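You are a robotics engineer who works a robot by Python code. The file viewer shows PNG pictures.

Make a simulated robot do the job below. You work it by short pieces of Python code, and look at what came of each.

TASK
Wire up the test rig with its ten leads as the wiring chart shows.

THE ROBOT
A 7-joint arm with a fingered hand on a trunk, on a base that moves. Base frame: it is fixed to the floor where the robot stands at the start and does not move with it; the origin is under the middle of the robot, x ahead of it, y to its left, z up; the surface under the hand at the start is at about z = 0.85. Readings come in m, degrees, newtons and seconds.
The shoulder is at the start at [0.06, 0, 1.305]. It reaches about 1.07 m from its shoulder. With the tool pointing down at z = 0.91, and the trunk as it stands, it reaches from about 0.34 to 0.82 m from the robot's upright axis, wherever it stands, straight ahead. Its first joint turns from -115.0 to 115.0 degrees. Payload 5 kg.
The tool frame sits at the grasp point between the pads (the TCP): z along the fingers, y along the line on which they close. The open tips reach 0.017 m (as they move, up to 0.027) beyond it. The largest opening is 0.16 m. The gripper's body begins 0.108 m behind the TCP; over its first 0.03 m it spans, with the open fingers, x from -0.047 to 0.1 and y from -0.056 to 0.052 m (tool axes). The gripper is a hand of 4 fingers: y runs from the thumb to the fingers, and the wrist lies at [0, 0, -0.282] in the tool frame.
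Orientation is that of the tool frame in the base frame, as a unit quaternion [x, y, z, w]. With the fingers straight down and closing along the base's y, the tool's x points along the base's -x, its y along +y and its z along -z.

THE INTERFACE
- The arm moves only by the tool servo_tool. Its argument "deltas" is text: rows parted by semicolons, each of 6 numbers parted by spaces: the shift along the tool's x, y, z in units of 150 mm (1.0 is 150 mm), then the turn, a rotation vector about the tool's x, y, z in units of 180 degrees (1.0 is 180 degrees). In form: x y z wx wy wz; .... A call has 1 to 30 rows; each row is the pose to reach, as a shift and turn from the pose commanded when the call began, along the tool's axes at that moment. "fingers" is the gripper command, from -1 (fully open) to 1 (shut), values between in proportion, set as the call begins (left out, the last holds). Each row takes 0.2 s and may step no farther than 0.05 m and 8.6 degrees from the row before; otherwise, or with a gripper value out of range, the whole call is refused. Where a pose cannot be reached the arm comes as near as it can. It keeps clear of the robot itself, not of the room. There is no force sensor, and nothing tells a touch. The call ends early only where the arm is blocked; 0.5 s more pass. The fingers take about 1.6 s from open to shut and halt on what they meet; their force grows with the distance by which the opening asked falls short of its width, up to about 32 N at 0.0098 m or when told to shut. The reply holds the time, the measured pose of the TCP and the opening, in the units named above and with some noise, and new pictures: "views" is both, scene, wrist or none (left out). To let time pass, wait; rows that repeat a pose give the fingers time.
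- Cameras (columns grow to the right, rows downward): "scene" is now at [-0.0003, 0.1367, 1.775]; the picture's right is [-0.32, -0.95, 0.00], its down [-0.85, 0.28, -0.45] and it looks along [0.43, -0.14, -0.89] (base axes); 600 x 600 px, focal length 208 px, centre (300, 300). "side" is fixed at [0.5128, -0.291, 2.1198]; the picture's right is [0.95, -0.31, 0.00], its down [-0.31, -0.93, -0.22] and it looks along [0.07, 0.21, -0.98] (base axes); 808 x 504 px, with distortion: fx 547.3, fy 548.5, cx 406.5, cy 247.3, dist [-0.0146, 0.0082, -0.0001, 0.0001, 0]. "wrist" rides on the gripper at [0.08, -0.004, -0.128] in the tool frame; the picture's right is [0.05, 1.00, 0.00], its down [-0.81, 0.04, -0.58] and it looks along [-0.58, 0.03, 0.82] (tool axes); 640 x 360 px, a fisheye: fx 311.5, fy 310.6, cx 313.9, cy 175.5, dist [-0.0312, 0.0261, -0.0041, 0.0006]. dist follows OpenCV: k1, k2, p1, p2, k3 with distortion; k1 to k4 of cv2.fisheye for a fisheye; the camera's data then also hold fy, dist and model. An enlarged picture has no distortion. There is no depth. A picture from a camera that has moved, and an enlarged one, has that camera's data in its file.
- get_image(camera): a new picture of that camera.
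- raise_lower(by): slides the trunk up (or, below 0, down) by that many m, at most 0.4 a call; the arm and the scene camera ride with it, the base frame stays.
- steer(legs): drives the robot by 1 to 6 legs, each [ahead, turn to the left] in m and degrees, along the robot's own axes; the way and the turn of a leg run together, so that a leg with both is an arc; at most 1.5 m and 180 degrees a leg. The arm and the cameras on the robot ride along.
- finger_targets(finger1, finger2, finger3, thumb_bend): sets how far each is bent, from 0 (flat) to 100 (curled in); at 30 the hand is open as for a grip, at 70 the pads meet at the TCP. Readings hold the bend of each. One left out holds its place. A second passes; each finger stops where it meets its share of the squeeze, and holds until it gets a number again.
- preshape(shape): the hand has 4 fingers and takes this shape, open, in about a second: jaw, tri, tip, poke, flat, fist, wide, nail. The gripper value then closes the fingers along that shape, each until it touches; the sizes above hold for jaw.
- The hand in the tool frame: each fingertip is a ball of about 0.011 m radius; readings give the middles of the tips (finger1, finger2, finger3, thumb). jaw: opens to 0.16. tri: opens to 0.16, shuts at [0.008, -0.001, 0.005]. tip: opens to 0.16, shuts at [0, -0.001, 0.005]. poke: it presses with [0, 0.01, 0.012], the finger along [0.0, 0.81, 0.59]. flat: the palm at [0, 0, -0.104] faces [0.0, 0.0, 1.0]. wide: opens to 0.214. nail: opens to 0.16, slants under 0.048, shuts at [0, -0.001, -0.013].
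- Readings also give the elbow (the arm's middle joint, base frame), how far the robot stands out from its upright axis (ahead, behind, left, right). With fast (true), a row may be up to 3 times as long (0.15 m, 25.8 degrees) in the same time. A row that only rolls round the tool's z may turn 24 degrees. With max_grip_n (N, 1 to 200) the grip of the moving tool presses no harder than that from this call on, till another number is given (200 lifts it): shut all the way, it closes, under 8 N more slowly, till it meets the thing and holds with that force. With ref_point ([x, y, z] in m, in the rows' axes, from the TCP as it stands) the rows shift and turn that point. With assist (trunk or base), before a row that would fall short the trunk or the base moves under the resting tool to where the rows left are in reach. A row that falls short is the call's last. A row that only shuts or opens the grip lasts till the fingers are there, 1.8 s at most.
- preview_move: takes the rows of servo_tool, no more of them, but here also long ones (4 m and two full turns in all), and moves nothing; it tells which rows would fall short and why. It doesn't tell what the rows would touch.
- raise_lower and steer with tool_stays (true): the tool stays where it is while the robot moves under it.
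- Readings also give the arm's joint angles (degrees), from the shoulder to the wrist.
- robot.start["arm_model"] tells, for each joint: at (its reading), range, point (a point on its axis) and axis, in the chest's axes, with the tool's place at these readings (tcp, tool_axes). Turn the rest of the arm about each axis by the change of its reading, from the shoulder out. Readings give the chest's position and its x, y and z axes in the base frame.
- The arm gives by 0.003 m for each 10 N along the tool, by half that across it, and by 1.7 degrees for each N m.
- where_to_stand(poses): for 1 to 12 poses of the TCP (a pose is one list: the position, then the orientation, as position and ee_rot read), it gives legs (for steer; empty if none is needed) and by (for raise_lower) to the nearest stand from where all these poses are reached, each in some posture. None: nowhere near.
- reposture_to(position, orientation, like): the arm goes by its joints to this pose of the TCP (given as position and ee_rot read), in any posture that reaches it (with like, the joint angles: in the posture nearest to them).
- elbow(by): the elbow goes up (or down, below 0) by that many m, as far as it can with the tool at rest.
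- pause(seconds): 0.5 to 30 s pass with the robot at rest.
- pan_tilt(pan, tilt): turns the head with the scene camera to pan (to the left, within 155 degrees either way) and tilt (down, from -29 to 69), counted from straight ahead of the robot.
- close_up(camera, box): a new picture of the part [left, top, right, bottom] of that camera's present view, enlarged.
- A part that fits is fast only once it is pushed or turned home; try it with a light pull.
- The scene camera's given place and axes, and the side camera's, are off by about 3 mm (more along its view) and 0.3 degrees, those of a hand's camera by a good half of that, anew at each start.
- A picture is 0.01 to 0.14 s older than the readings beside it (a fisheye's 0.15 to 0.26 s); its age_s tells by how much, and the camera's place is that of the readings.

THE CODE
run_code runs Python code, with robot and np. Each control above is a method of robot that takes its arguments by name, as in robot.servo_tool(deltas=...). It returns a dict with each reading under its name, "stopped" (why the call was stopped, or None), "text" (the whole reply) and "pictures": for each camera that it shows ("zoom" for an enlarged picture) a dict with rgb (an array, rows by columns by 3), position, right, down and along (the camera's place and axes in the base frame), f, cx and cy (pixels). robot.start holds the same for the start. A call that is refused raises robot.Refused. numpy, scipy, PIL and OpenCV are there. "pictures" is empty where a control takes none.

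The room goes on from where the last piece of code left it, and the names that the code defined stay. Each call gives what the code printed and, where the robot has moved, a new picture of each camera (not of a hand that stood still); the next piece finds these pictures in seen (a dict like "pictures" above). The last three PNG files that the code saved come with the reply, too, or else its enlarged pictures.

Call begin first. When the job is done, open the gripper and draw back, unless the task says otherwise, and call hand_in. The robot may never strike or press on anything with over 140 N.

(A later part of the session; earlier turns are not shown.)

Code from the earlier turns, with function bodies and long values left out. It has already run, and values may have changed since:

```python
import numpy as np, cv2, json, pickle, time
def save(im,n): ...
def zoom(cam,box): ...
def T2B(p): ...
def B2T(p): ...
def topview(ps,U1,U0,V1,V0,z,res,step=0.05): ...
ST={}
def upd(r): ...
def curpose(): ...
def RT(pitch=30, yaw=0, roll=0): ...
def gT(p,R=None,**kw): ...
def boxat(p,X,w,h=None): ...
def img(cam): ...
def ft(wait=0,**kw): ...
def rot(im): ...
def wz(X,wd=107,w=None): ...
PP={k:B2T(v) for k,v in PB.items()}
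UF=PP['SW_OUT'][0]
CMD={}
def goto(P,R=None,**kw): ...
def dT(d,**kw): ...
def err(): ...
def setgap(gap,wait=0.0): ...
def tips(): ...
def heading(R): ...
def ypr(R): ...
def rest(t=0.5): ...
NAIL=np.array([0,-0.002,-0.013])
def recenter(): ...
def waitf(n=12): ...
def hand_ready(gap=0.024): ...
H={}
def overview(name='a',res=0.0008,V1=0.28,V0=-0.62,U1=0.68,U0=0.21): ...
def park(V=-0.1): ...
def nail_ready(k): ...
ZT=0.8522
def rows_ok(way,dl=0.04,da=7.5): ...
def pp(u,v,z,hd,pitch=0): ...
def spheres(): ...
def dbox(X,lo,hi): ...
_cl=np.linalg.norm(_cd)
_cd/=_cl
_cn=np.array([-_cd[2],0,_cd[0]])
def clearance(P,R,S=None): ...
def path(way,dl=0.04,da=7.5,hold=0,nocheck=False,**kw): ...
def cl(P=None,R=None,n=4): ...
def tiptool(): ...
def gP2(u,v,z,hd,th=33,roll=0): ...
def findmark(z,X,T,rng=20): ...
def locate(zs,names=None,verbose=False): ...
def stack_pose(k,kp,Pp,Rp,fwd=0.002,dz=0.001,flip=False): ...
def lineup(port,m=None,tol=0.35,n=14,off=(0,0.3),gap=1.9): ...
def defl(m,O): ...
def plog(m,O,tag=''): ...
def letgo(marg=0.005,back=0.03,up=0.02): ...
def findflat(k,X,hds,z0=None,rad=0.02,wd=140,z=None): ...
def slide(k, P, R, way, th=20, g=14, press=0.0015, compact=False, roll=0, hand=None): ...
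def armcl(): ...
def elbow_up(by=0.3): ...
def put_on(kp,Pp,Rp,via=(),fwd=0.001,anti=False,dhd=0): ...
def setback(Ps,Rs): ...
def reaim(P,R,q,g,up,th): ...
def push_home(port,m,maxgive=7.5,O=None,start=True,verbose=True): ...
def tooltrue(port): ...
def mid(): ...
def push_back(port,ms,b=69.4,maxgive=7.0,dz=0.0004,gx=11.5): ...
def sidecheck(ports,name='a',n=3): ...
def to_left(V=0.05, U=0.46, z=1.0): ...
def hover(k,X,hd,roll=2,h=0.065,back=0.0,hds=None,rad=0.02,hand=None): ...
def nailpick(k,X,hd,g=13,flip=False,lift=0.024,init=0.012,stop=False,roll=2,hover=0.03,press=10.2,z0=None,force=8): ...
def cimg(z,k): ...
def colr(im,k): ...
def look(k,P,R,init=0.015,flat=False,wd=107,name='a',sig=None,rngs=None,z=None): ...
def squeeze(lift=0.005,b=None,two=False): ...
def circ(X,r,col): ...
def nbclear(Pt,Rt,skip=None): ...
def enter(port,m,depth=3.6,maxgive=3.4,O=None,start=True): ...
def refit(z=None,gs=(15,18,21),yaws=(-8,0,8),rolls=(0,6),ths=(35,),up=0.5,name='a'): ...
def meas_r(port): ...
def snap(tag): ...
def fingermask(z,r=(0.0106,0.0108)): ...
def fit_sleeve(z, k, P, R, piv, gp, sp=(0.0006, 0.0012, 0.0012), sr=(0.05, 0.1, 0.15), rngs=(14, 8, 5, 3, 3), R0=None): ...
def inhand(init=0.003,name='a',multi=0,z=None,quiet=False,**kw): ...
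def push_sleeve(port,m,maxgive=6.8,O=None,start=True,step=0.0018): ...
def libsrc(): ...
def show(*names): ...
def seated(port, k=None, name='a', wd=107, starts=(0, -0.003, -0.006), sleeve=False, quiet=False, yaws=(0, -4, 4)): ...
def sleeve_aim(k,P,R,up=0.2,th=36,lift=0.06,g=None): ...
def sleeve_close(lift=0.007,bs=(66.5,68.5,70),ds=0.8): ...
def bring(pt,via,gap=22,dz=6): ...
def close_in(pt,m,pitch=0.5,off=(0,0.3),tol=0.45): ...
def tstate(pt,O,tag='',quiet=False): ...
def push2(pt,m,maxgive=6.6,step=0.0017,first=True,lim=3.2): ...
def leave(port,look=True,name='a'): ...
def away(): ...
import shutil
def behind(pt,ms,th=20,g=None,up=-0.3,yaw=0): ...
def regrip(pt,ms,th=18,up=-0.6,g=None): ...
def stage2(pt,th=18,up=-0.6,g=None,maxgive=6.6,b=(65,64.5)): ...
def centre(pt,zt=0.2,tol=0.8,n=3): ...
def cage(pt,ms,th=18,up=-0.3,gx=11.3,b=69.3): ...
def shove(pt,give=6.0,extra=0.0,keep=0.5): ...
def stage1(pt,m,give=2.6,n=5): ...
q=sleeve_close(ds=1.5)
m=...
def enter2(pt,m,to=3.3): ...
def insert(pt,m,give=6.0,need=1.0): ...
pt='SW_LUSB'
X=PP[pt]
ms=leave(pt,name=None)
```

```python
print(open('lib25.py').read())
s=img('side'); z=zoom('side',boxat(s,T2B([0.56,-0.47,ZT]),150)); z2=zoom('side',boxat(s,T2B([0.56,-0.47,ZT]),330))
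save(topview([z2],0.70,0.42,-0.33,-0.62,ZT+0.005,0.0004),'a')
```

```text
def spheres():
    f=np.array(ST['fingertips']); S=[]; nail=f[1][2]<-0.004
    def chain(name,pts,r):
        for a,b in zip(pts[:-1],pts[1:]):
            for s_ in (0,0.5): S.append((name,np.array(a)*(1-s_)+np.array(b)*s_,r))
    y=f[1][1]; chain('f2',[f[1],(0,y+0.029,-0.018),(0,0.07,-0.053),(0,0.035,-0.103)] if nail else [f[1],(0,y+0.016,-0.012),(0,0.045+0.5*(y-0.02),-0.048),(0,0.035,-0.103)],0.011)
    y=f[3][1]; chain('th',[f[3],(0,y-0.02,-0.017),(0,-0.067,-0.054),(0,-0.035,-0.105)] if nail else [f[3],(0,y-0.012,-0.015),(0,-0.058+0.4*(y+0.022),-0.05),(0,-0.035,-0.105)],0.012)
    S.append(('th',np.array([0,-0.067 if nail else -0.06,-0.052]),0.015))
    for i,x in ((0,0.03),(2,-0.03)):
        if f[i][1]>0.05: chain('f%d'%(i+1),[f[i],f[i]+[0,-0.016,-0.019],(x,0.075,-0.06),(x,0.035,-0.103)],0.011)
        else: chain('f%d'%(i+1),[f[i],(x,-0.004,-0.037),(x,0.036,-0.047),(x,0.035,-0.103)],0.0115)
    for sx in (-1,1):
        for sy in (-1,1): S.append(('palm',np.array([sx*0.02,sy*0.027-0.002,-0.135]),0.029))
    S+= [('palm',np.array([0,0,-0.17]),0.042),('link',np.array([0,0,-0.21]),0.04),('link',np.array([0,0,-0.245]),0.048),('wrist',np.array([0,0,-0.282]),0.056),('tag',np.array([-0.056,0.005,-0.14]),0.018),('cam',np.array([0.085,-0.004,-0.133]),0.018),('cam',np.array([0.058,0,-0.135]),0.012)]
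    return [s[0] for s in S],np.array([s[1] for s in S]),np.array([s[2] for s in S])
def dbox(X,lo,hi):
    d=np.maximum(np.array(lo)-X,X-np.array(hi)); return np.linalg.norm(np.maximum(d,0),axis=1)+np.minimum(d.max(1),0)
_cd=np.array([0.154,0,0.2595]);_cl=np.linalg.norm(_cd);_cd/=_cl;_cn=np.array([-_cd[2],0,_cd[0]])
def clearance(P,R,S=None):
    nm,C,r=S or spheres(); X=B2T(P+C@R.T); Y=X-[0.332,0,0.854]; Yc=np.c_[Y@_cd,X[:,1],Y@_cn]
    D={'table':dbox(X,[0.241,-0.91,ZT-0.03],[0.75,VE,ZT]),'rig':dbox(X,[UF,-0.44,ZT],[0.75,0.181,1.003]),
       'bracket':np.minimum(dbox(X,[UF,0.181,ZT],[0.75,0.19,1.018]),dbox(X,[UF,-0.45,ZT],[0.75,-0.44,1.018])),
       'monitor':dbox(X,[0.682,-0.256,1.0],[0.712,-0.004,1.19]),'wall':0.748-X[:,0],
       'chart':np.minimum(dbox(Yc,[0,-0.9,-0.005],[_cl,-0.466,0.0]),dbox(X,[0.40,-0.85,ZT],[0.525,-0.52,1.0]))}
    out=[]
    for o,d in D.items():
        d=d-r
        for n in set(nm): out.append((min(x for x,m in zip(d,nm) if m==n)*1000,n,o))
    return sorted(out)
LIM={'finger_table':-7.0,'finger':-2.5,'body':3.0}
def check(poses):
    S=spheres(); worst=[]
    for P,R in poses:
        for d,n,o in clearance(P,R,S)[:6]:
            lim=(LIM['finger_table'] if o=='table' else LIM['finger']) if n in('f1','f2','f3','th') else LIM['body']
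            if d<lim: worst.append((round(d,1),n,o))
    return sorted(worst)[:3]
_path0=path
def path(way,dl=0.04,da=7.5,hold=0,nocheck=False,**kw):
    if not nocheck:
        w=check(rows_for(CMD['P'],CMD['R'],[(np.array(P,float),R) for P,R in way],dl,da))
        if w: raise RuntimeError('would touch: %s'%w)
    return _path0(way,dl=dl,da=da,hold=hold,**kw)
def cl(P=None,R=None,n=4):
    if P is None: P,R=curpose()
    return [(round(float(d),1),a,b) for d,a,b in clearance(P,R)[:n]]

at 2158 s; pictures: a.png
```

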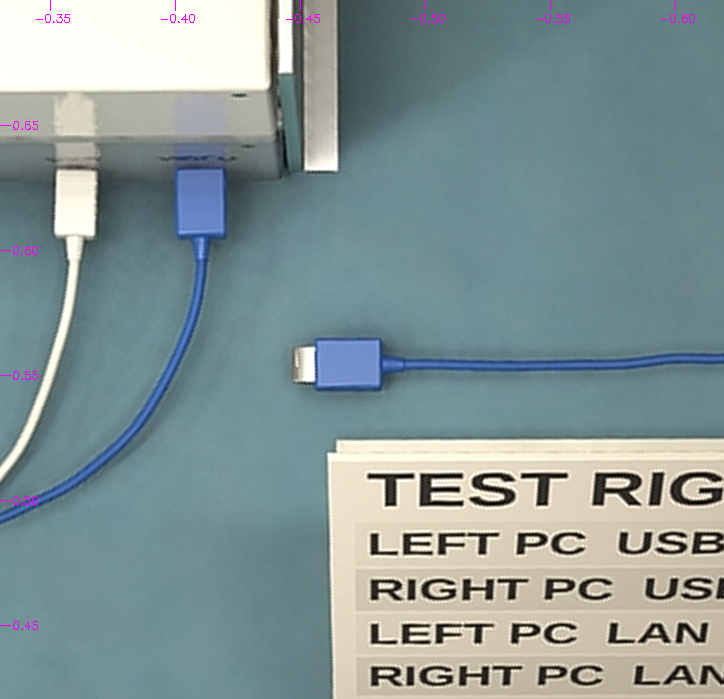

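```python
gT([0.46,0.15,1.08],RT(20,0)); elbow_up(0.3); nail_ready('B')
S=spheres(); res=[]
def forearm(P,R,e=np.array([0.36,-0.12,1.48])):
    w=B2T(P-R[:,2]*0.282); X=w+np.linspace(0,1,12)[:,None]*(e-w); r=np.linspace(0.055,0.075,12); Y=X-[0.332,0,0.854]; Yc=np.c_[Y@_cd,X[:,1],Y@_cn]
    return (dbox(Yc,[0,-0.9,-0.005],[_cl,-0.466,0.0])-r).min()*1000
for hd in (-90,-100,-110,-120,-130):
  for pitch in (-10,0,10,20):
    for roll in (0,3,8,14):
      for g in (8,14,20):
        R=RT(pitch,hd,roll); P=T2B([0.555,-0.456-g/1000,ZT+0.013])-R@NAIL
        c=[x for x in clearance(P,R,S) if not(x[2]=='table' and x[1] in('th','f2'))]; c=[(d+(8 if o=='table' else 0),n,o) for d,n,o in c]; c.append((forearm(P,R),'arm','chart')); c.sort()
        res.append((round(c[0][0],1),hd,pitch,roll,g,[(round(a),b,c_) for a,b,c_ in c[:3]]))
res.sort(key=lambda x:-x[0])
for hd in (-90,-100,-110,-120,-130):
    for r in [r for r in res if r[1]==hd][:3]: print(r)
```

```text
('elbow', [0.09, 0.11, 1.62], 'chart', 618, 'mon', 333) [-69.0, 28.4, -42.7, 122.9, -148.8, -22.5, 104.7]
(np.float64(-11.2), -90, 0, 0, 14, [(-11, 'f1', 'bracket'), (-11, 'f1', 'rig'), (1, 'palm', 'chart')])
(np.float64(-11.2), -90, 0, 3, 14, [(-11, 'f1', 'bracket'), (-11, 'f1', 'rig'), (1, 'palm', 'chart')])
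(np.float64(-14.9), -90, 0, 0, 20, [(-15, 'f1', 'bracket'), (-5, 'f1', 'rig'), (-5, 'palm', 'chart')])
(np.float64(-1.2), -100, 0, 0, 20, [(-1, 'f1', 'bracket'), (0, 'palm', 'chart'), (9, 'f1', 'rig')])
(np.float64(-1.6), -100, 0, 3, 20, [(-2, 'f1', 'bracket'), (1, 'palm', 'chart'), (2, 'wrist', 'chart')])
(np.float64(-7.2), -100, 0, 0, 14, [(-7, 'f1', 'bracket'), (3, 'f1', 'rig'), (6, 'palm', 'chart')])
(np.float64(1.7), -110, 10, 14, 20, [(2, 'f1', 'bracket'), (4, 'tag', 'chart'), (5, 'wrist', 'chart')])
(np.float64(0.6), -110, 10, 8, 20, [(1, 'tag', 'chart'), (4, 'f1', 'bracket'), (8, 'f1', 'rig')])
(np.float64(-0.5), -110, 0, 0, 8, [(-1, 'tag', 'chart'), (0, 'f1', 'bracket'), (7, 'f1', 'rig')])
(np.float64(9.4), -120, 10, 14, 20, [(9, 'f1', 'bracket'), (10, 'tag', 'chart'), (15, 'wrist', 'chart')])
(np.float64(7.2), -120, 10, 14, 14, [(7, 'f1', 'bracket'), (12, 'f1', 'rig'), (16, 'tag', 'chart')])
(np.float64(3.5), -120, 10, 8, 20, [(3, 'tag', 'chart'), (7, 'f1', 'bracket'), (15, 'palm', 'bracket')])
(np.float64(8.7), -130, 10, 14, 14, [(9, 'cam', 'rig'), (10, 'f1', 'bracket'), (18, 'f1', 'rig')])
(np.float64(8.7), -130, 10, 14, 20, [(9, 'cam', 'rig'), (15, 'f1', 'bracket'), (17, 'tag', 'chart')])
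(np.float64(6.7), -130, 10, 14, 8, [(7, 'f1', 'bracket'), (9, 'cam', 'rig'), (13, 'f1', 'rig')])
at 2168 s; pictures: scene, wrist, side
```

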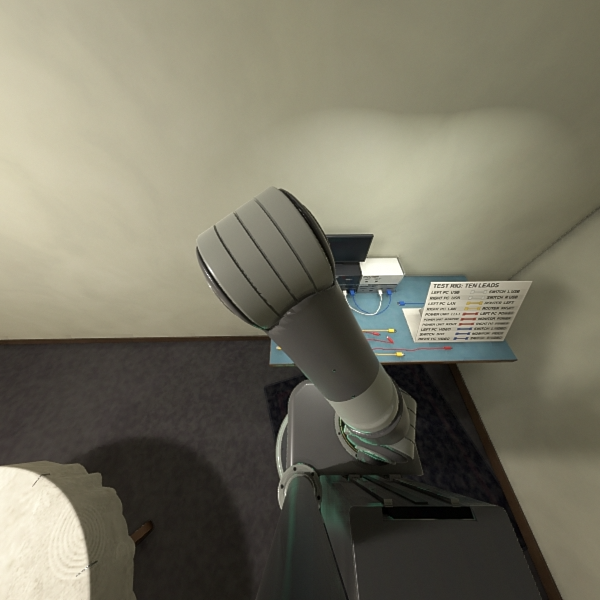

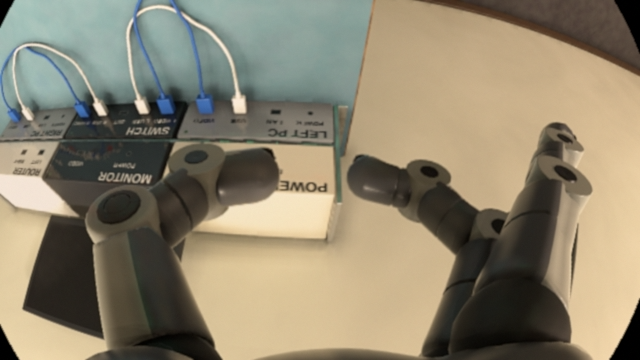

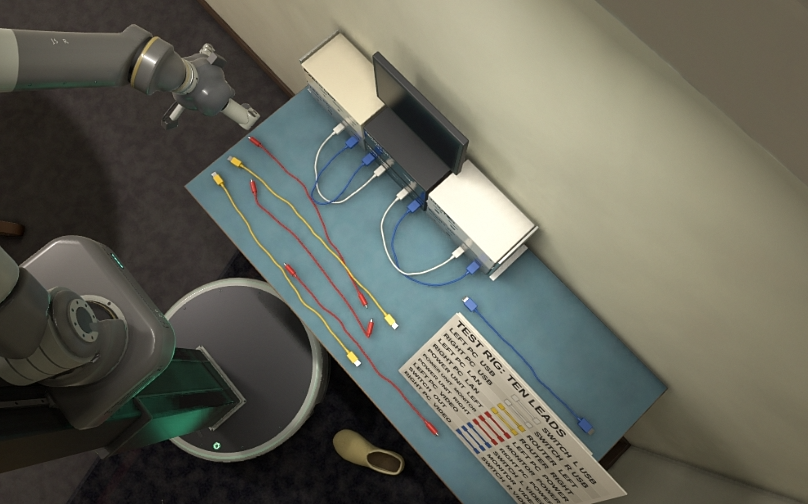

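```python
hand_ready(0.031)
way=[gP2(0.46,-0.10,1.03,-20,25),gP2(0.46,-0.33,0.97,-75,28),gP2(0.47,-0.40,0.915,-90,28)]
print(rows_ok(way)); path(way); rest(); recenter(); print(armcl(),cl())
Pb,Rb,q=findflat('B',(0.555,-0.469),[90],rad=0.012,wd=110)
```

```text
hand [0.0, 62.0, 100.0, 62.0] (array([-0.0001,  0.0265,  0.0058]), array([-0.0003, -0.0292,  0.0035]))
True
('elbow', [0.35, 0.02, 1.4], 'chart', 152, 'mon', 160) [(22.0, 'f1', 'rig'), (50.7, 'f2', 'table'), (51.7, 'th', 'table'), (57.2, 'f1', 'table')]
found B [ 0.5553 -0.4546  0.8589] [90.3 -0.6 -0.1] inl 0.84
at 2180 s; pictures: scene, wrist, side, a.png
```

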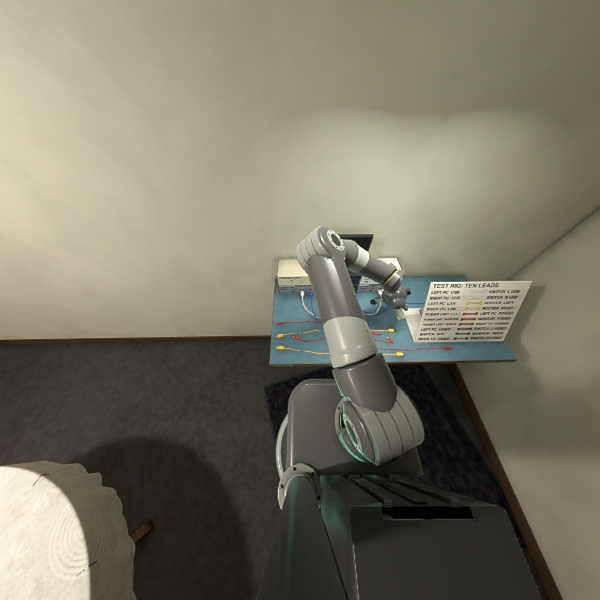

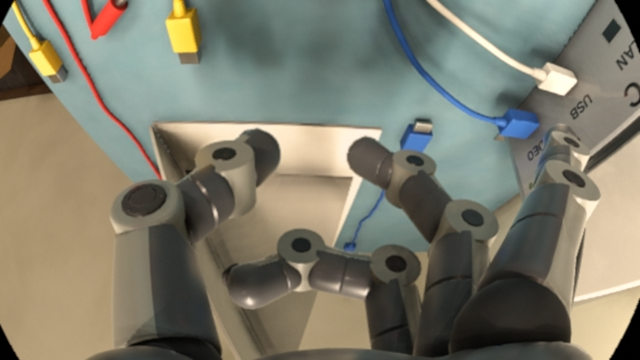

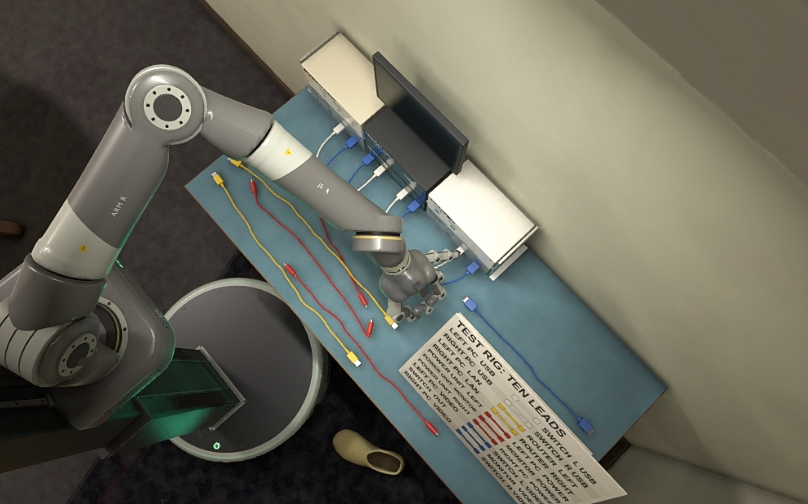

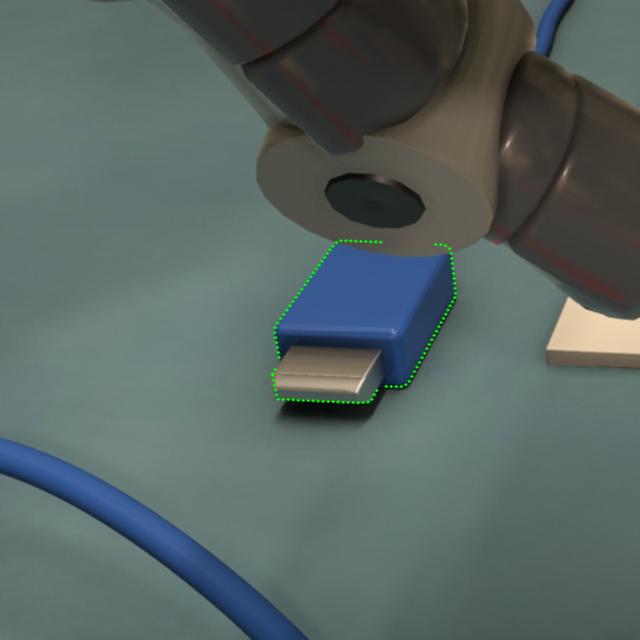

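```python
dT([0,0,0.02]); ft(1,finger1=100); waitf(); setgap(0.026,0.5); print(ST['bend'],ST['fingertips'])
a,c=tips(); mid_=(a+c)/2
Rh=RT(28,-90,3)
def at(u,v,h,R=None):
    R=Rh if R is None else R; return T2B([u,v,ZT+h])-R@mid_,R
for h in (0.05,0.013): print(cl(*at(0.5553,-0.464,h),n=5),round(forearm(*at(0.5553,-0.464,h),e=np.array([0.38,-0.08,1.42]))))
way=[at(0.53,-0.44,0.07),at(0.5553,-0.464,0.05),at(0.5553,-0.464,0.03)]
print(rows_ok(way,dl=0.02)); path(way,dl=0.02); rest(); print(armcl(),cl(),err())
save(rot(wz(T2B([0.555,-0.464,ZT+0.005]),200)['rgb']),'a')
```

```text
[100.0, 63.0, 100.0, 64.0] [[0.0305, -0.0249, -0.0533], [0.0001, 0.025, 0.0057], [-0.0299, -0.0247, -0.0522], [0.0, -0.0173, -0.0057]]
[(20.6, 'f2', 'bracket'), (20.6, 'f2', 'rig'), (29.4, 'palm', 'rig'), (30.8, 'f1', 'rig'), (34.3, 'f3', 'bracket')] 93
[(-1.9, 'f2', 'table'), (4.9, 'th', 'table'), (19.7, 'f1', 'table'), (20.6, 'f2', 'bracket'), (20.6, 'f2', 'rig')] 88
True
('elbow', [0.37, -0.05, 1.33], 'chart', 90, 'mon', 107) [(15.0, 'f2', 'table'), (20.7, 'f2', 'bracket'), (20.8, 'f2', 'rig'), (22.0, 'th', 'table')] (array([-0.3452,  0.6604, -0.0219]), array([ 0.0155,  0.1066, -0.1905]))
at 2191 s; pictures: scene, wrist, side, a.png
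```

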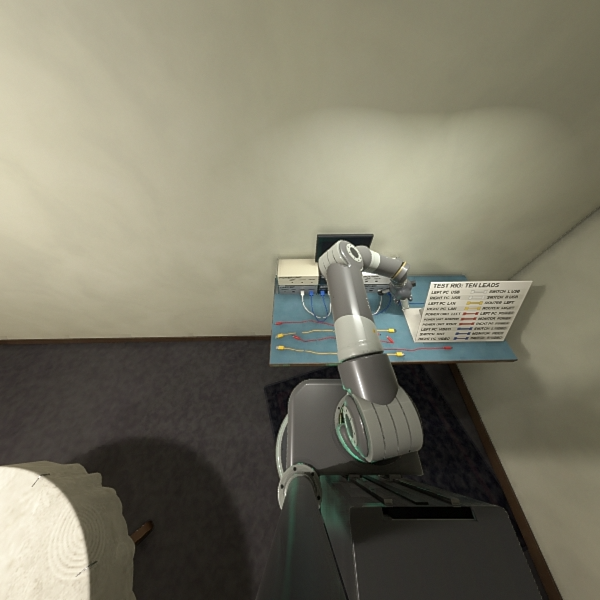

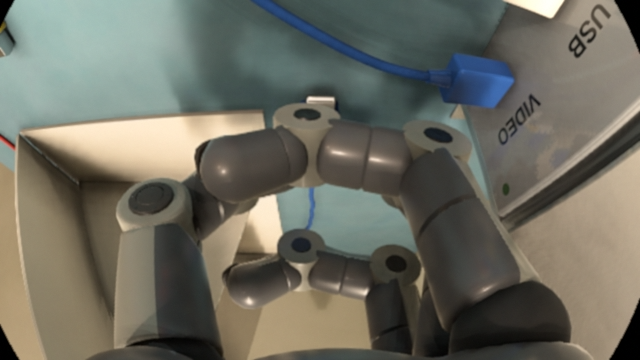

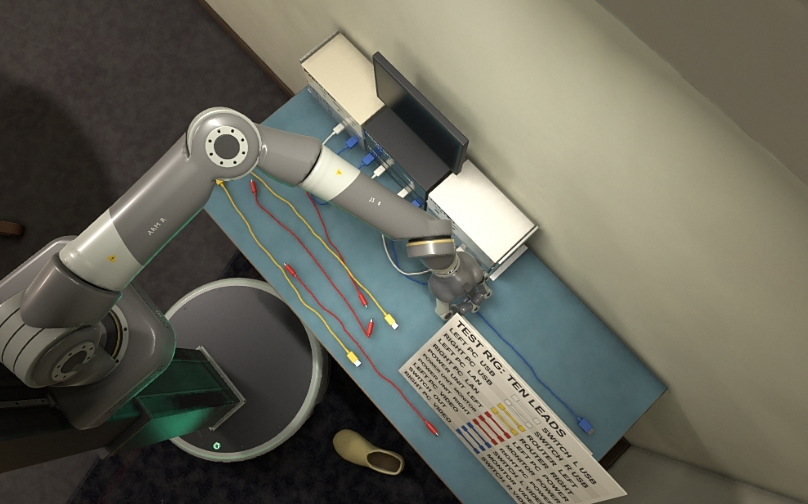

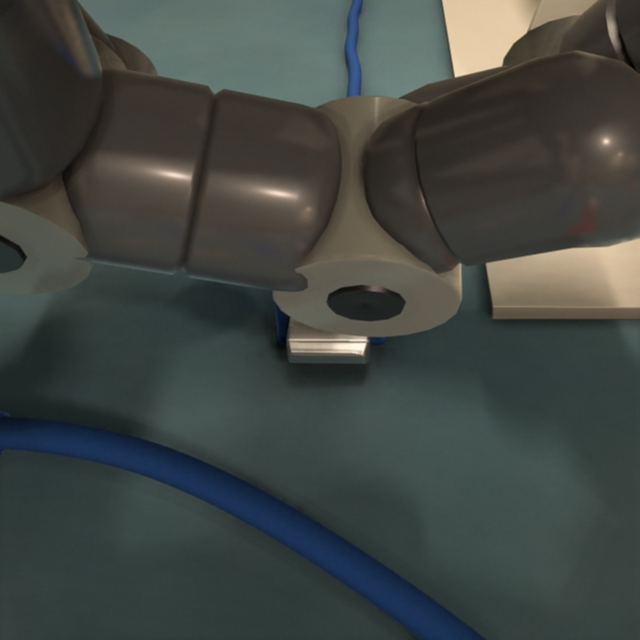

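```python
dT([0,0,0.02],dl=0.01)
for b in (58,63.6):
    ft(1,thumb_bend=b); rest(); print(ST['bend'],tips())
```

```text
[100.0, 63.0, 100.0, 59.0] (array([0.0001, 0.025 , 0.0057]), array([-0.0006, -0.0277, -0.004 ]))
[100.0, 63.0, 100.0, 65.0] (array([0.0001, 0.025 , 0.0057]), array([ 0.0002, -0.0178, -0.0054]))
at 2197 s; pictures: scene, wrist, side
```

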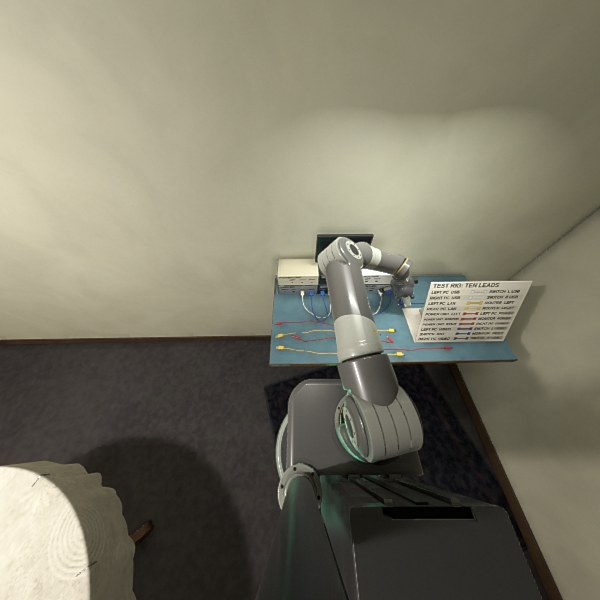

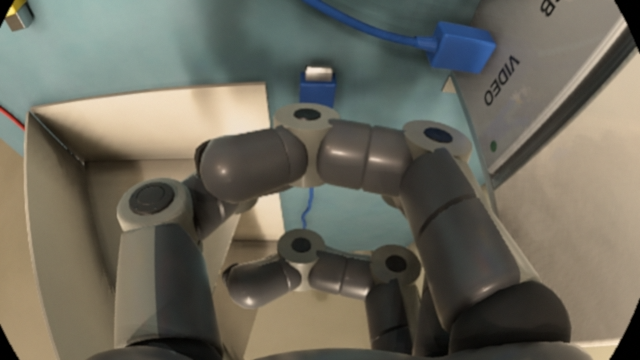

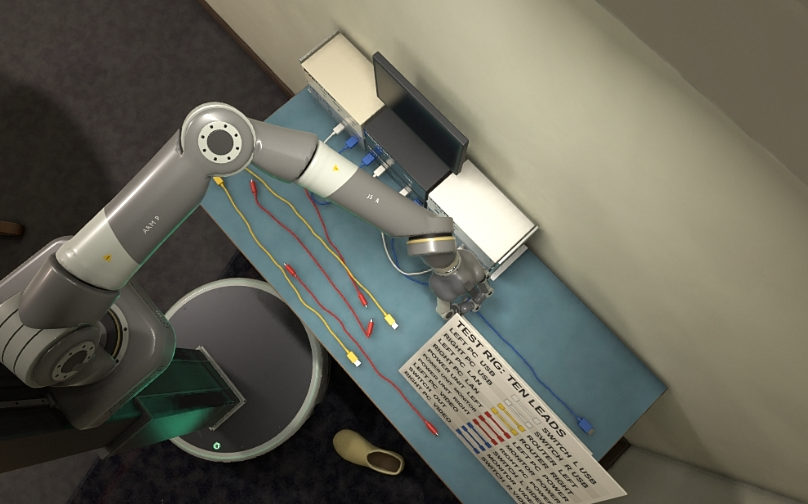

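```python
path([gP2(0.52,-0.42,0.925,-90,28),gP2(0.465,-0.38,0.95,-90,28)],dl=0.02)
upd(robot.preshape(shape='tip')); waitf(); ft(1,finger1=97,finger3=100); waitf(); print(ST['bend'],ST['fingertips'])
setgap(0.026,1); waitf(); print(ST['bend'],ST['fingertips'])
```

```text
[97.0, 30.0, 100.0, 31.0] [[0.0301, -0.0246, -0.0454], [0.0006, 0.0915, 0.0061], [-0.0299, -0.0245, -0.0531], [-0.0003, -0.0929, 0.0038]]
[97.0, 63.0, 100.0, 64.0] [[0.0301, -0.0246, -0.0454], [-0.0004, 0.0253, 0.0072], [-0.0299, -0.0245, -0.0531], [0.0002, -0.0174, -0.006]]
at 2212 s; pictures: scene, wrist, side
```

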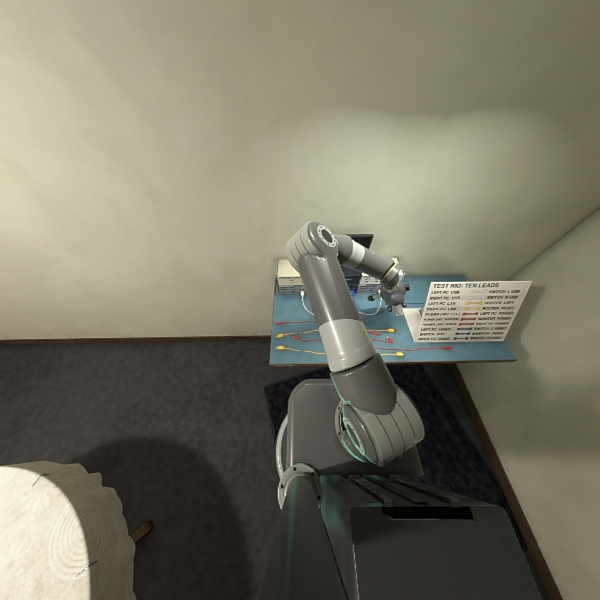

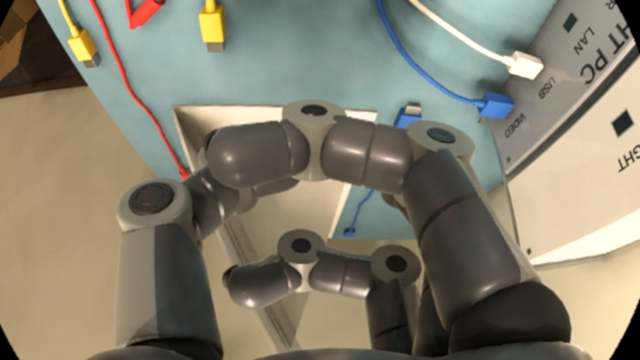

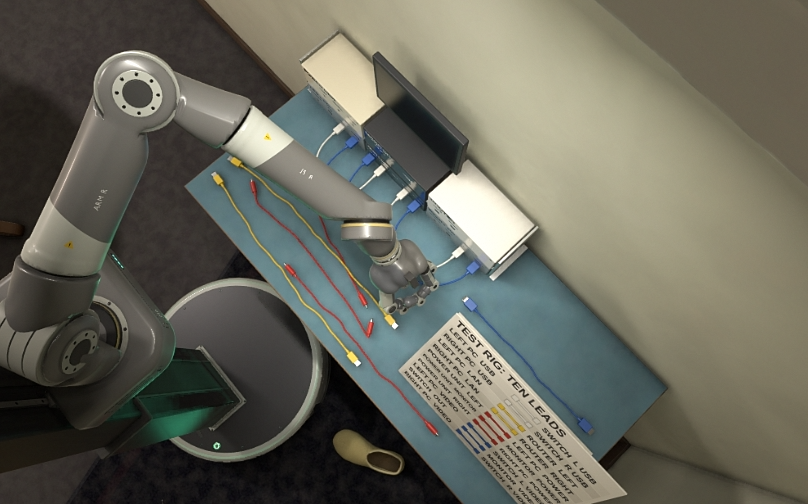

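```python
ft(1,finger1=100,finger3=0); waitf(); setgap(0.03,0.5); setgap(0.0255,1); waitf(); print(ST['bend'],ST['fingertips'])
a,c=tips(); mid_=(a+c)/2
for hd in (-90,-98,-105):
    for pitch in (15,20,25):
        Rh=RT(pitch,hd,3); p=at(0.5553,-0.464,0.013); print(hd,pitch,cl(*p,n=5),round(forearm(*p,e=np.array([0.38,-0.08,1.42]))))
```

```text
[100.0, 63.0, 1.0, 63.0] [[0.0307, -0.0252, -0.0521], [0.0002, 0.0255, 0.0066], [-0.0303, 0.1262, -0.0158], [0.0, -0.0277, 0.0041]]
-90 15 [(0.8, 'th', 'table'), (2.2, 'f2', 'table'), (15.2, 'f3', 'bracket'), (15.8, 'f2', 'bracket'), (17.7, 'f2', 'rig')] 42
-90 20 [(0.8, 'th', 'table'), (2.2, 'f2', 'table'), (8.9, 'f3', 'bracket'), (15.8, 'f2', 'bracket'), (16.4, 'f2', 'rig')] 60
-90 25 [(0.8, 'th', 'table'), (2.2, 'f2', 'table'), (2.7, 'f3', 'bracket'), (12.7, 'f3', 'rig'), (15.7, 'f2', 'bracket')] 80
-98 15 [(0.8, 'th', 'table'), (2.2, 'f2', 'table'), (15.3, 'f2', 'bracket'), (17.1, 'palm', 'rig'), (19.5, 'f2', 'rig')] 49
-98 20 [(0.8, 'th', 'table'), (2.2, 'f2', 'table'), (13.8, 'f2', 'bracket'), (15.3, 'palm', 'rig'), (16.6, 'f2', 'rig')] 68
-98 25 [(0.8, 'th', 'table'), (2.2, 'f2', 'table'), (12.8, 'f3', 'bracket'), (13.0, 'f2', 'bracket'), (13.5, 'palm', 'rig')] 88
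-105 15 [(0.8, 'th', 'table'), (2.2, 'f2', 'table'), (11.0, 'palm', 'rig'), (16.8, 'f1', 'rig'), (16.9, 'f2', 'bracket')] 55
-105 20 [(0.8, 'th', 'table'), (2.2, 'f2', 'table'), (7.8, 'palm', 'rig'), (14.1, 'f2', 'bracket'), (15.0, 'f1', 'rig')] 74
-105 25 [(0.8, 'th', 'table'), (2.2, 'f2', 'table'), (4.7, 'palm', 'rig'), (11.8, 'f2', 'bracket'), (13.4, 'f1', 'rig')] 94
at 2222 s; pictures: scene, wrist, side
```

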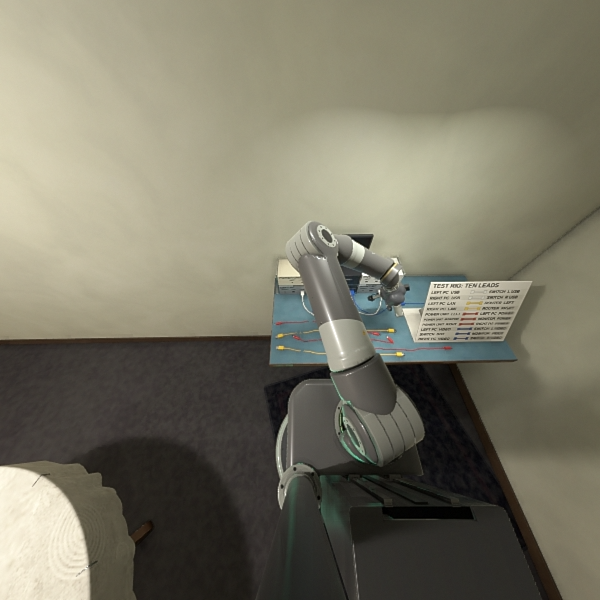

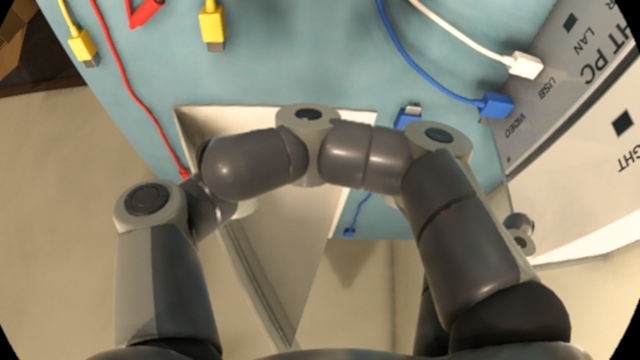

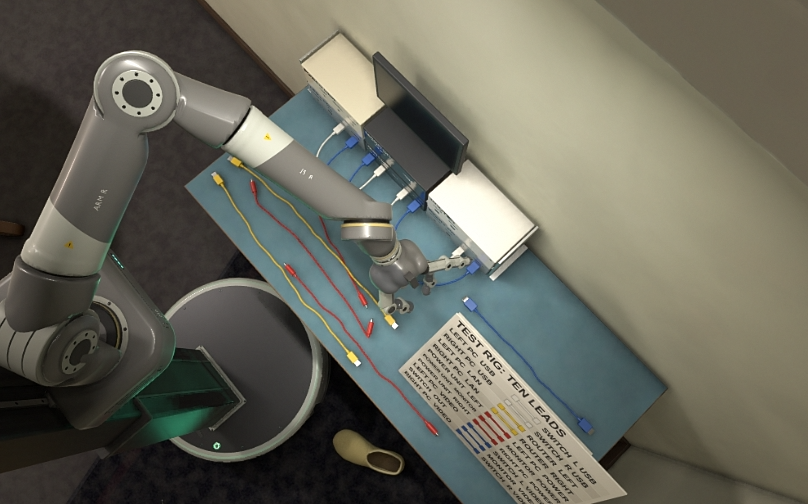

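```python
ft(1,finger3=60); waitf(); setgap(0.04,0.5); setgap(0.024,1); waitf(); print(ST['bend'],ST['fingertips'])
```

```text
[100.0, 64.0, 60.0, 64.0] [[0.0307, -0.0252, -0.0521], [0.0006, 0.0226, 0.0073], [-0.0298, 0.0309, 0.007], [-0.0004, -0.0246, 0.0044]]
at 2230 s; pictures: scene, wrist, side
```

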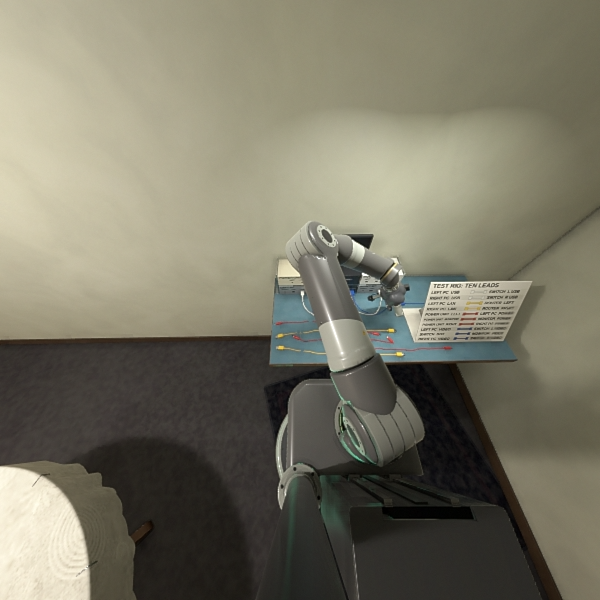

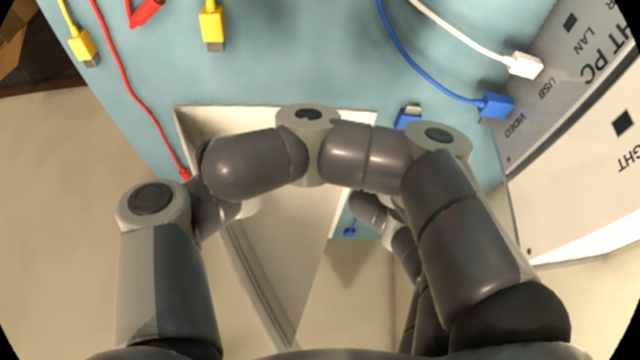

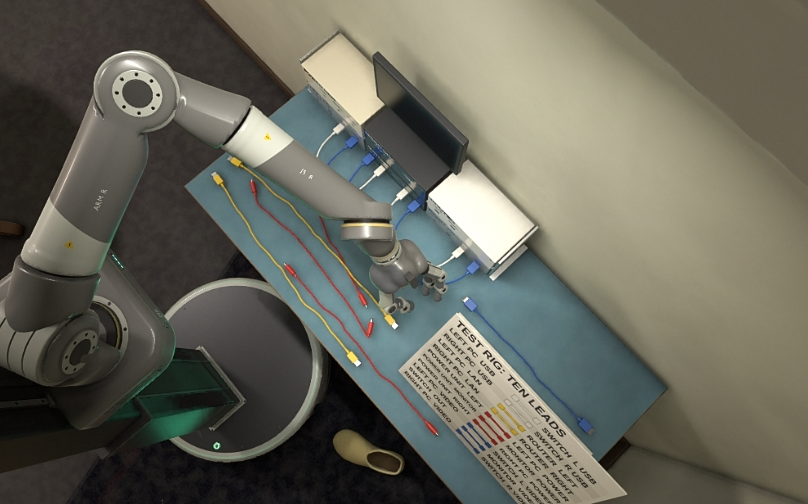

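```python
a,c=tips(); mid_=(a+c)/2; Rh=RT(20,-90,3.4)
print(cl(*at(0.5553,-0.463,0.0135),n=5))
way=[at(0.53,-0.44,0.075),at(0.5553,-0.463,0.05),at(0.5553,-0.463,0.025)]
print(rows_ok(way,dl=0.02)); path(way,dl=0.02); rest(); print(armcl(),err())
P1,R1=at(0.5553,-0.463,0.0135); e=curpose()[0]-CMD['P']
goto(P1-0.7*e,R1,dl=0.004,hold=1); rest(); print(cl(n=3),err(),tips())
ft(0.5,finger2=66.6,thumb_bend=66.6); rest(); print(tips(),ST['bend'])
```

```text
[(1.6, 'th', 'table'), (2.4, 'f2', 'table'), (13.0, 'f3', 'table'), (17.7, 'f2', 'bracket'), (18.1, 'f2', 'rig')]
True
('elbow', [0.37, -0.08, 1.35], 'chart', 63, 'mon', 122) (array([-0.9814,  0.2404,  0.119 ]), array([-0.0028, -0.1048, -0.0458]))
[(2.5, 'th', 'table'), (3.0, 'f2', 'table'), (13.7, 'f3', 'table')] (array([ 0.7529, -0.7902,  0.8023]), array([-0.09  ,  0.2413, -0.1094])) (array([0.0006, 0.0226, 0.0073]), array([-0.0004, -0.0246,  0.0044]))
(array([0.0007, 0.0186, 0.0073]), array([ 0.0002, -0.019 ,  0.0049])) [100.0, 66.0, 60.0, 68.0]
at 2236 s; pictures: scene, wrist, side
```

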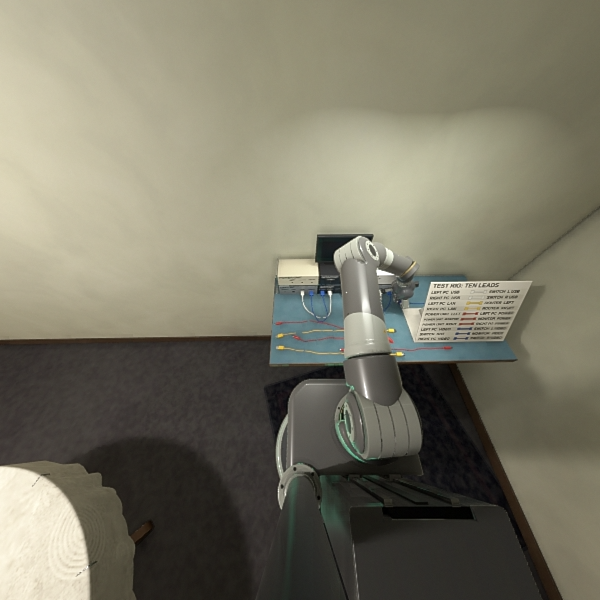

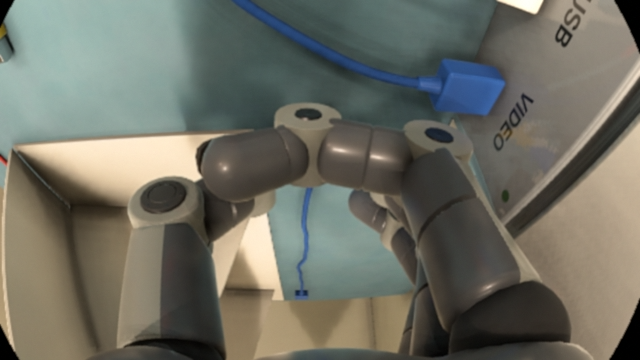

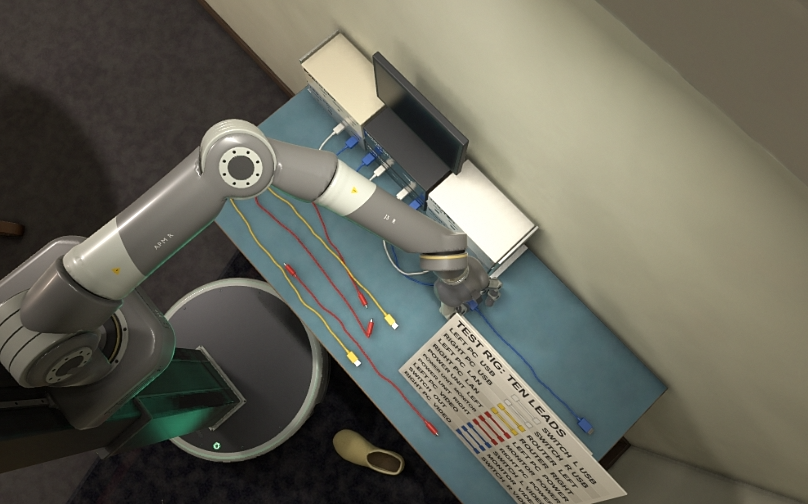

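```python
off=CMD['P']-at(0.5553,-0.463,0.0135)[0]
def ato(u,v,h,hd): P,R=at(u,v,h,RT(20,hd,3.4)); return P+off,R
path([ato(0.552,-0.448,0.0137,-88),ato(0.538,-0.432,0.014,-76)],dl=0.006,da=3); rest(); print(tips(),cl(n=3))
s=img('side'); z2=zoom('side',boxat(s,T2B([0.54,-0.55,ZT]),330)); save(topview([z2],0.66,0.42,-0.33,-0.90,ZT+0.005,0.0006),'a')
```

```text
(array([0.0001, 0.0182, 0.0061]), array([-0.0001, -0.0182,  0.0053])) [(3.1, 'th', 'table'), (5.4, 'f2', 'table'), (15.0, 'f3', 'table')]
at 2239 s; pictures: scene, wrist, side, a.png
```

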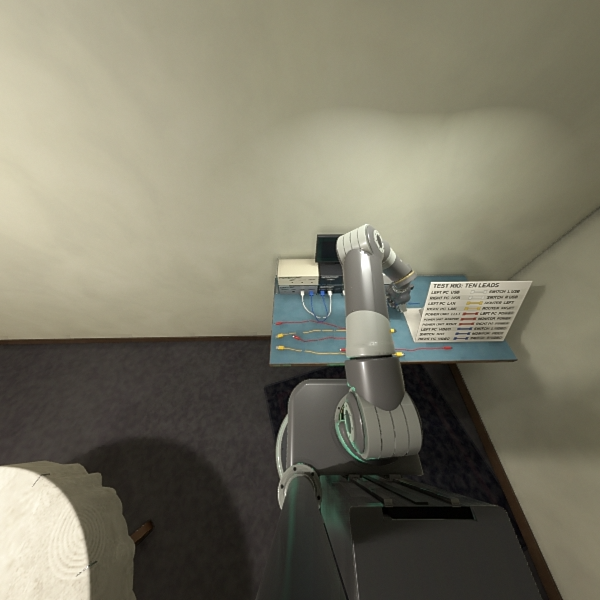

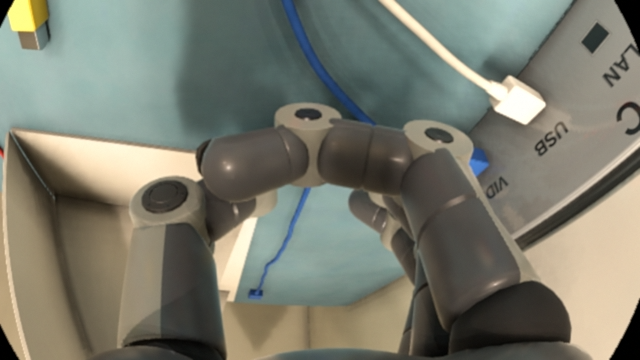

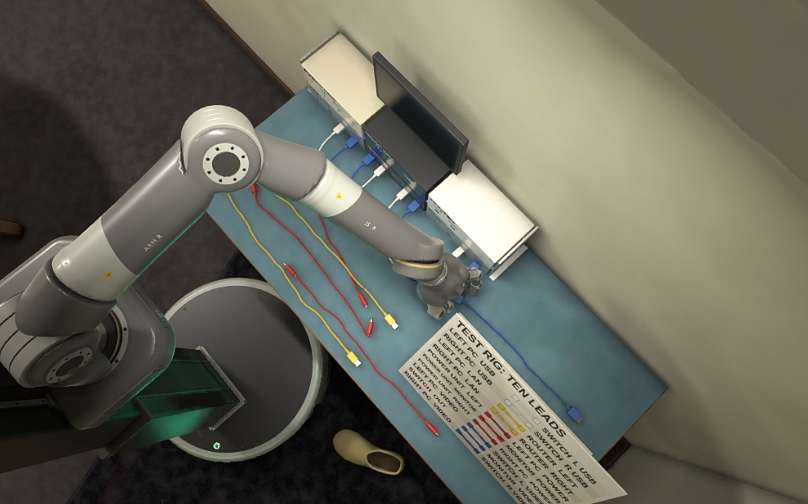

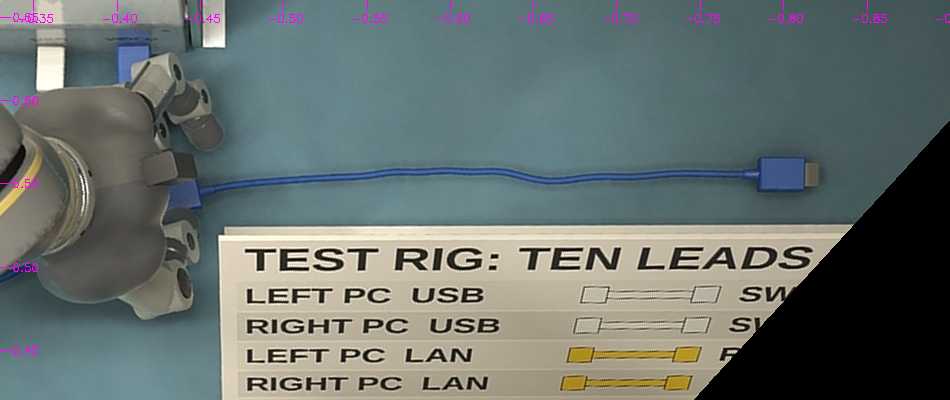

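```python
path([ato(0.503,-0.408,0.0137,-55),ato(0.468,-0.372,0.0135,-52),ato(0.448,-0.335,0.0135,-62)],dl=0.008,da=3); rest(); print(tips(),cl(n=3))
setgap(0.028,0.5); dT([0,0,0.08],dl=0.02); ft(0.5,finger1=0); waitf()
path([gP2(0.44,-0.25,0.99,-55,20)]); rest()
s=img('side'); z2=zoom('side',boxat(s,T2B([0.50,-0.50,ZT]),380)); save(topview([z2],0.66,0.34,-0.25,-0.85,ZT+0.005,0.0006),'a')
```

```text
(array([0.0009, 0.0177, 0.0064]), array([ 0.0002, -0.0167,  0.0052])) [(1.3, 'th', 'table'), (2.9, 'f2', 'table'), (13.1, 'f3', 'table')]
at 2254 s; pictures: scene, wrist, side, a.png
```

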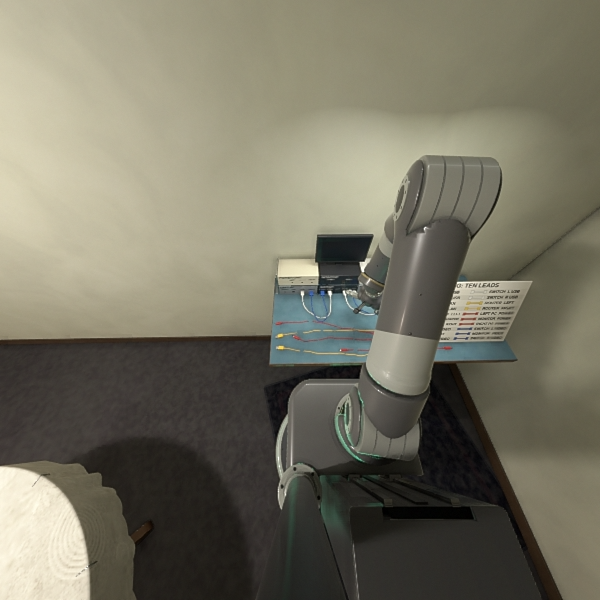

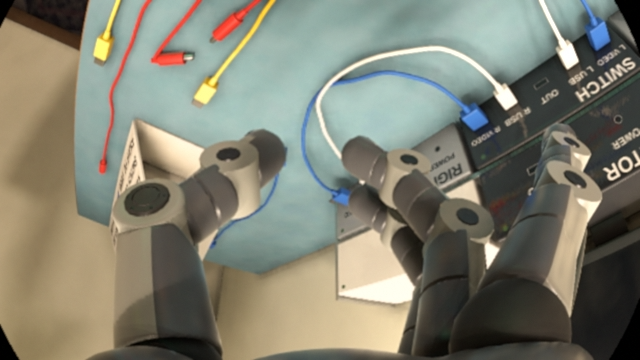

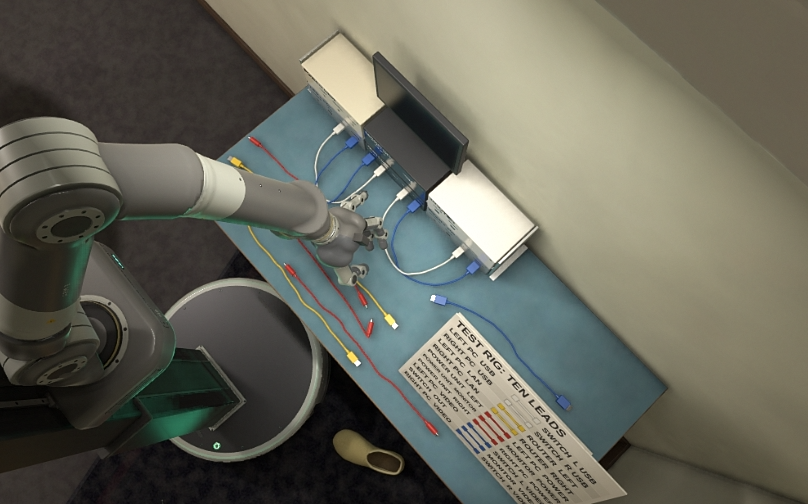

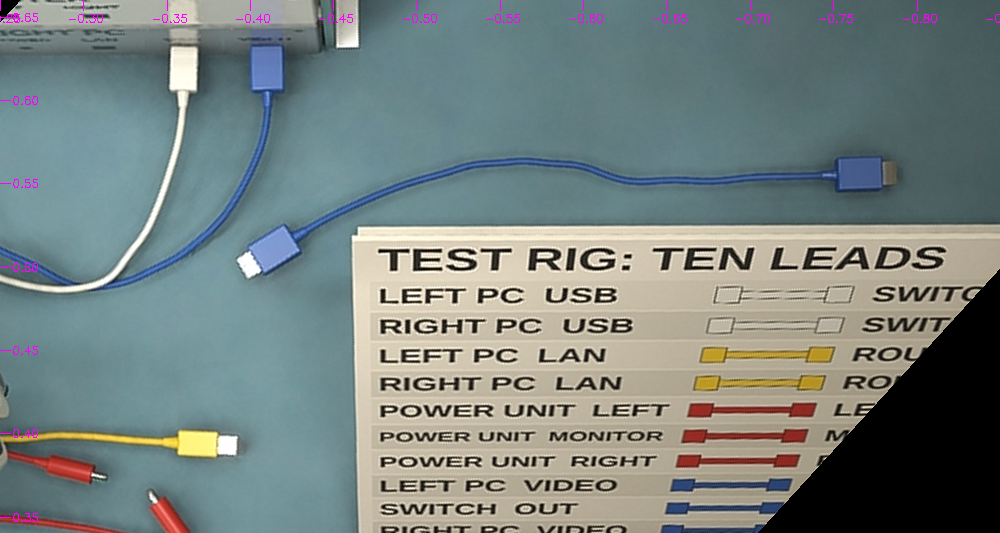

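```python
path([gP2(0.46,-0.34,0.95,-55,20)]); rest(); recenter(); print(armcl())
Pb,Rb,q=findflat('B',(0.511,-0.414),[125],rad=0.012,wd=110); hd=heading(Rb)-180; G=B2T(Pb-Rb[:,0]*0.012)
ft(0.5,finger1=100); waitf(); setgap(0.04,0.5); setgap(0.024,1); a,c=tips(); mid_=(a+c)/2; print(a,c)
Rh=RT(20,hd,3.4); way=[at(G[0],G[1],0.05),at(G[0],G[1],0.025)]
path(way,dl=0.02); rest(); P1,R1=at(G[0],G[1],0.013); e=curpose()[0]-CMD['P']
goto(P1-0.7*e,R1,dl=0.004,hold=1); rest(); print(cl(n=3),armcl())
ft(0.5,finger2=67.2,thumb_bend=67.2); rest(); print(tips(),ST['bend'])
off=CMD['P']-P1
path([ato(0.48,-0.378,0.013,-52),ato(0.455,-0.338,0.013,-62)],dl=0.01,da=3); print(tips(),cl(n=3))
setgap(0.028,0.5); dT([0,0,0.08],dl=0.02); ft(0.5,finger1=0); waitf()
path([gP2(0.44,-0.22,0.99,-55,20)]); rest()
s=img('side'); z2=zoom('side',boxat(s,T2B([0.50,-0.50,ZT]),380)); save(topview([z2],0.66,0.34,-0.25,-0.85,ZT+0.005,0.0006),'a')
```

```text
('elbow', [0.25, -0.17, 1.56], 'chart', 191, 'mon', 224)
found B [ 0.5078 -0.4071  0.8576] [121.5  -3.7  -1.2] inl 0.71
[0.0005 0.0231 0.0053] [ 0.001  -0.0253  0.0043]
[(3.5, 'th', 'table'), (6.3, 'f2', 'table'), (14.7, 'f3', 'table')] ('elbow', [0.28, -0.25, 1.47], 'chart', 74, 'mon', 193)
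(array([-0.0001,  0.0148,  0.0063]), array([ 0.0011, -0.0183,  0.005 ])) [100.0, 68.0, 60.0, 69.0]
(array([0.0002, 0.0162, 0.0057]), array([-0.0004, -0.0118,  0.0041])) [(2.9, 'th', 'table'), (3.8, 'f2', 'table'), (13.2, 'f3', 'table')]
at 2287 s; pictures: scene, wrist, side, a.png
```

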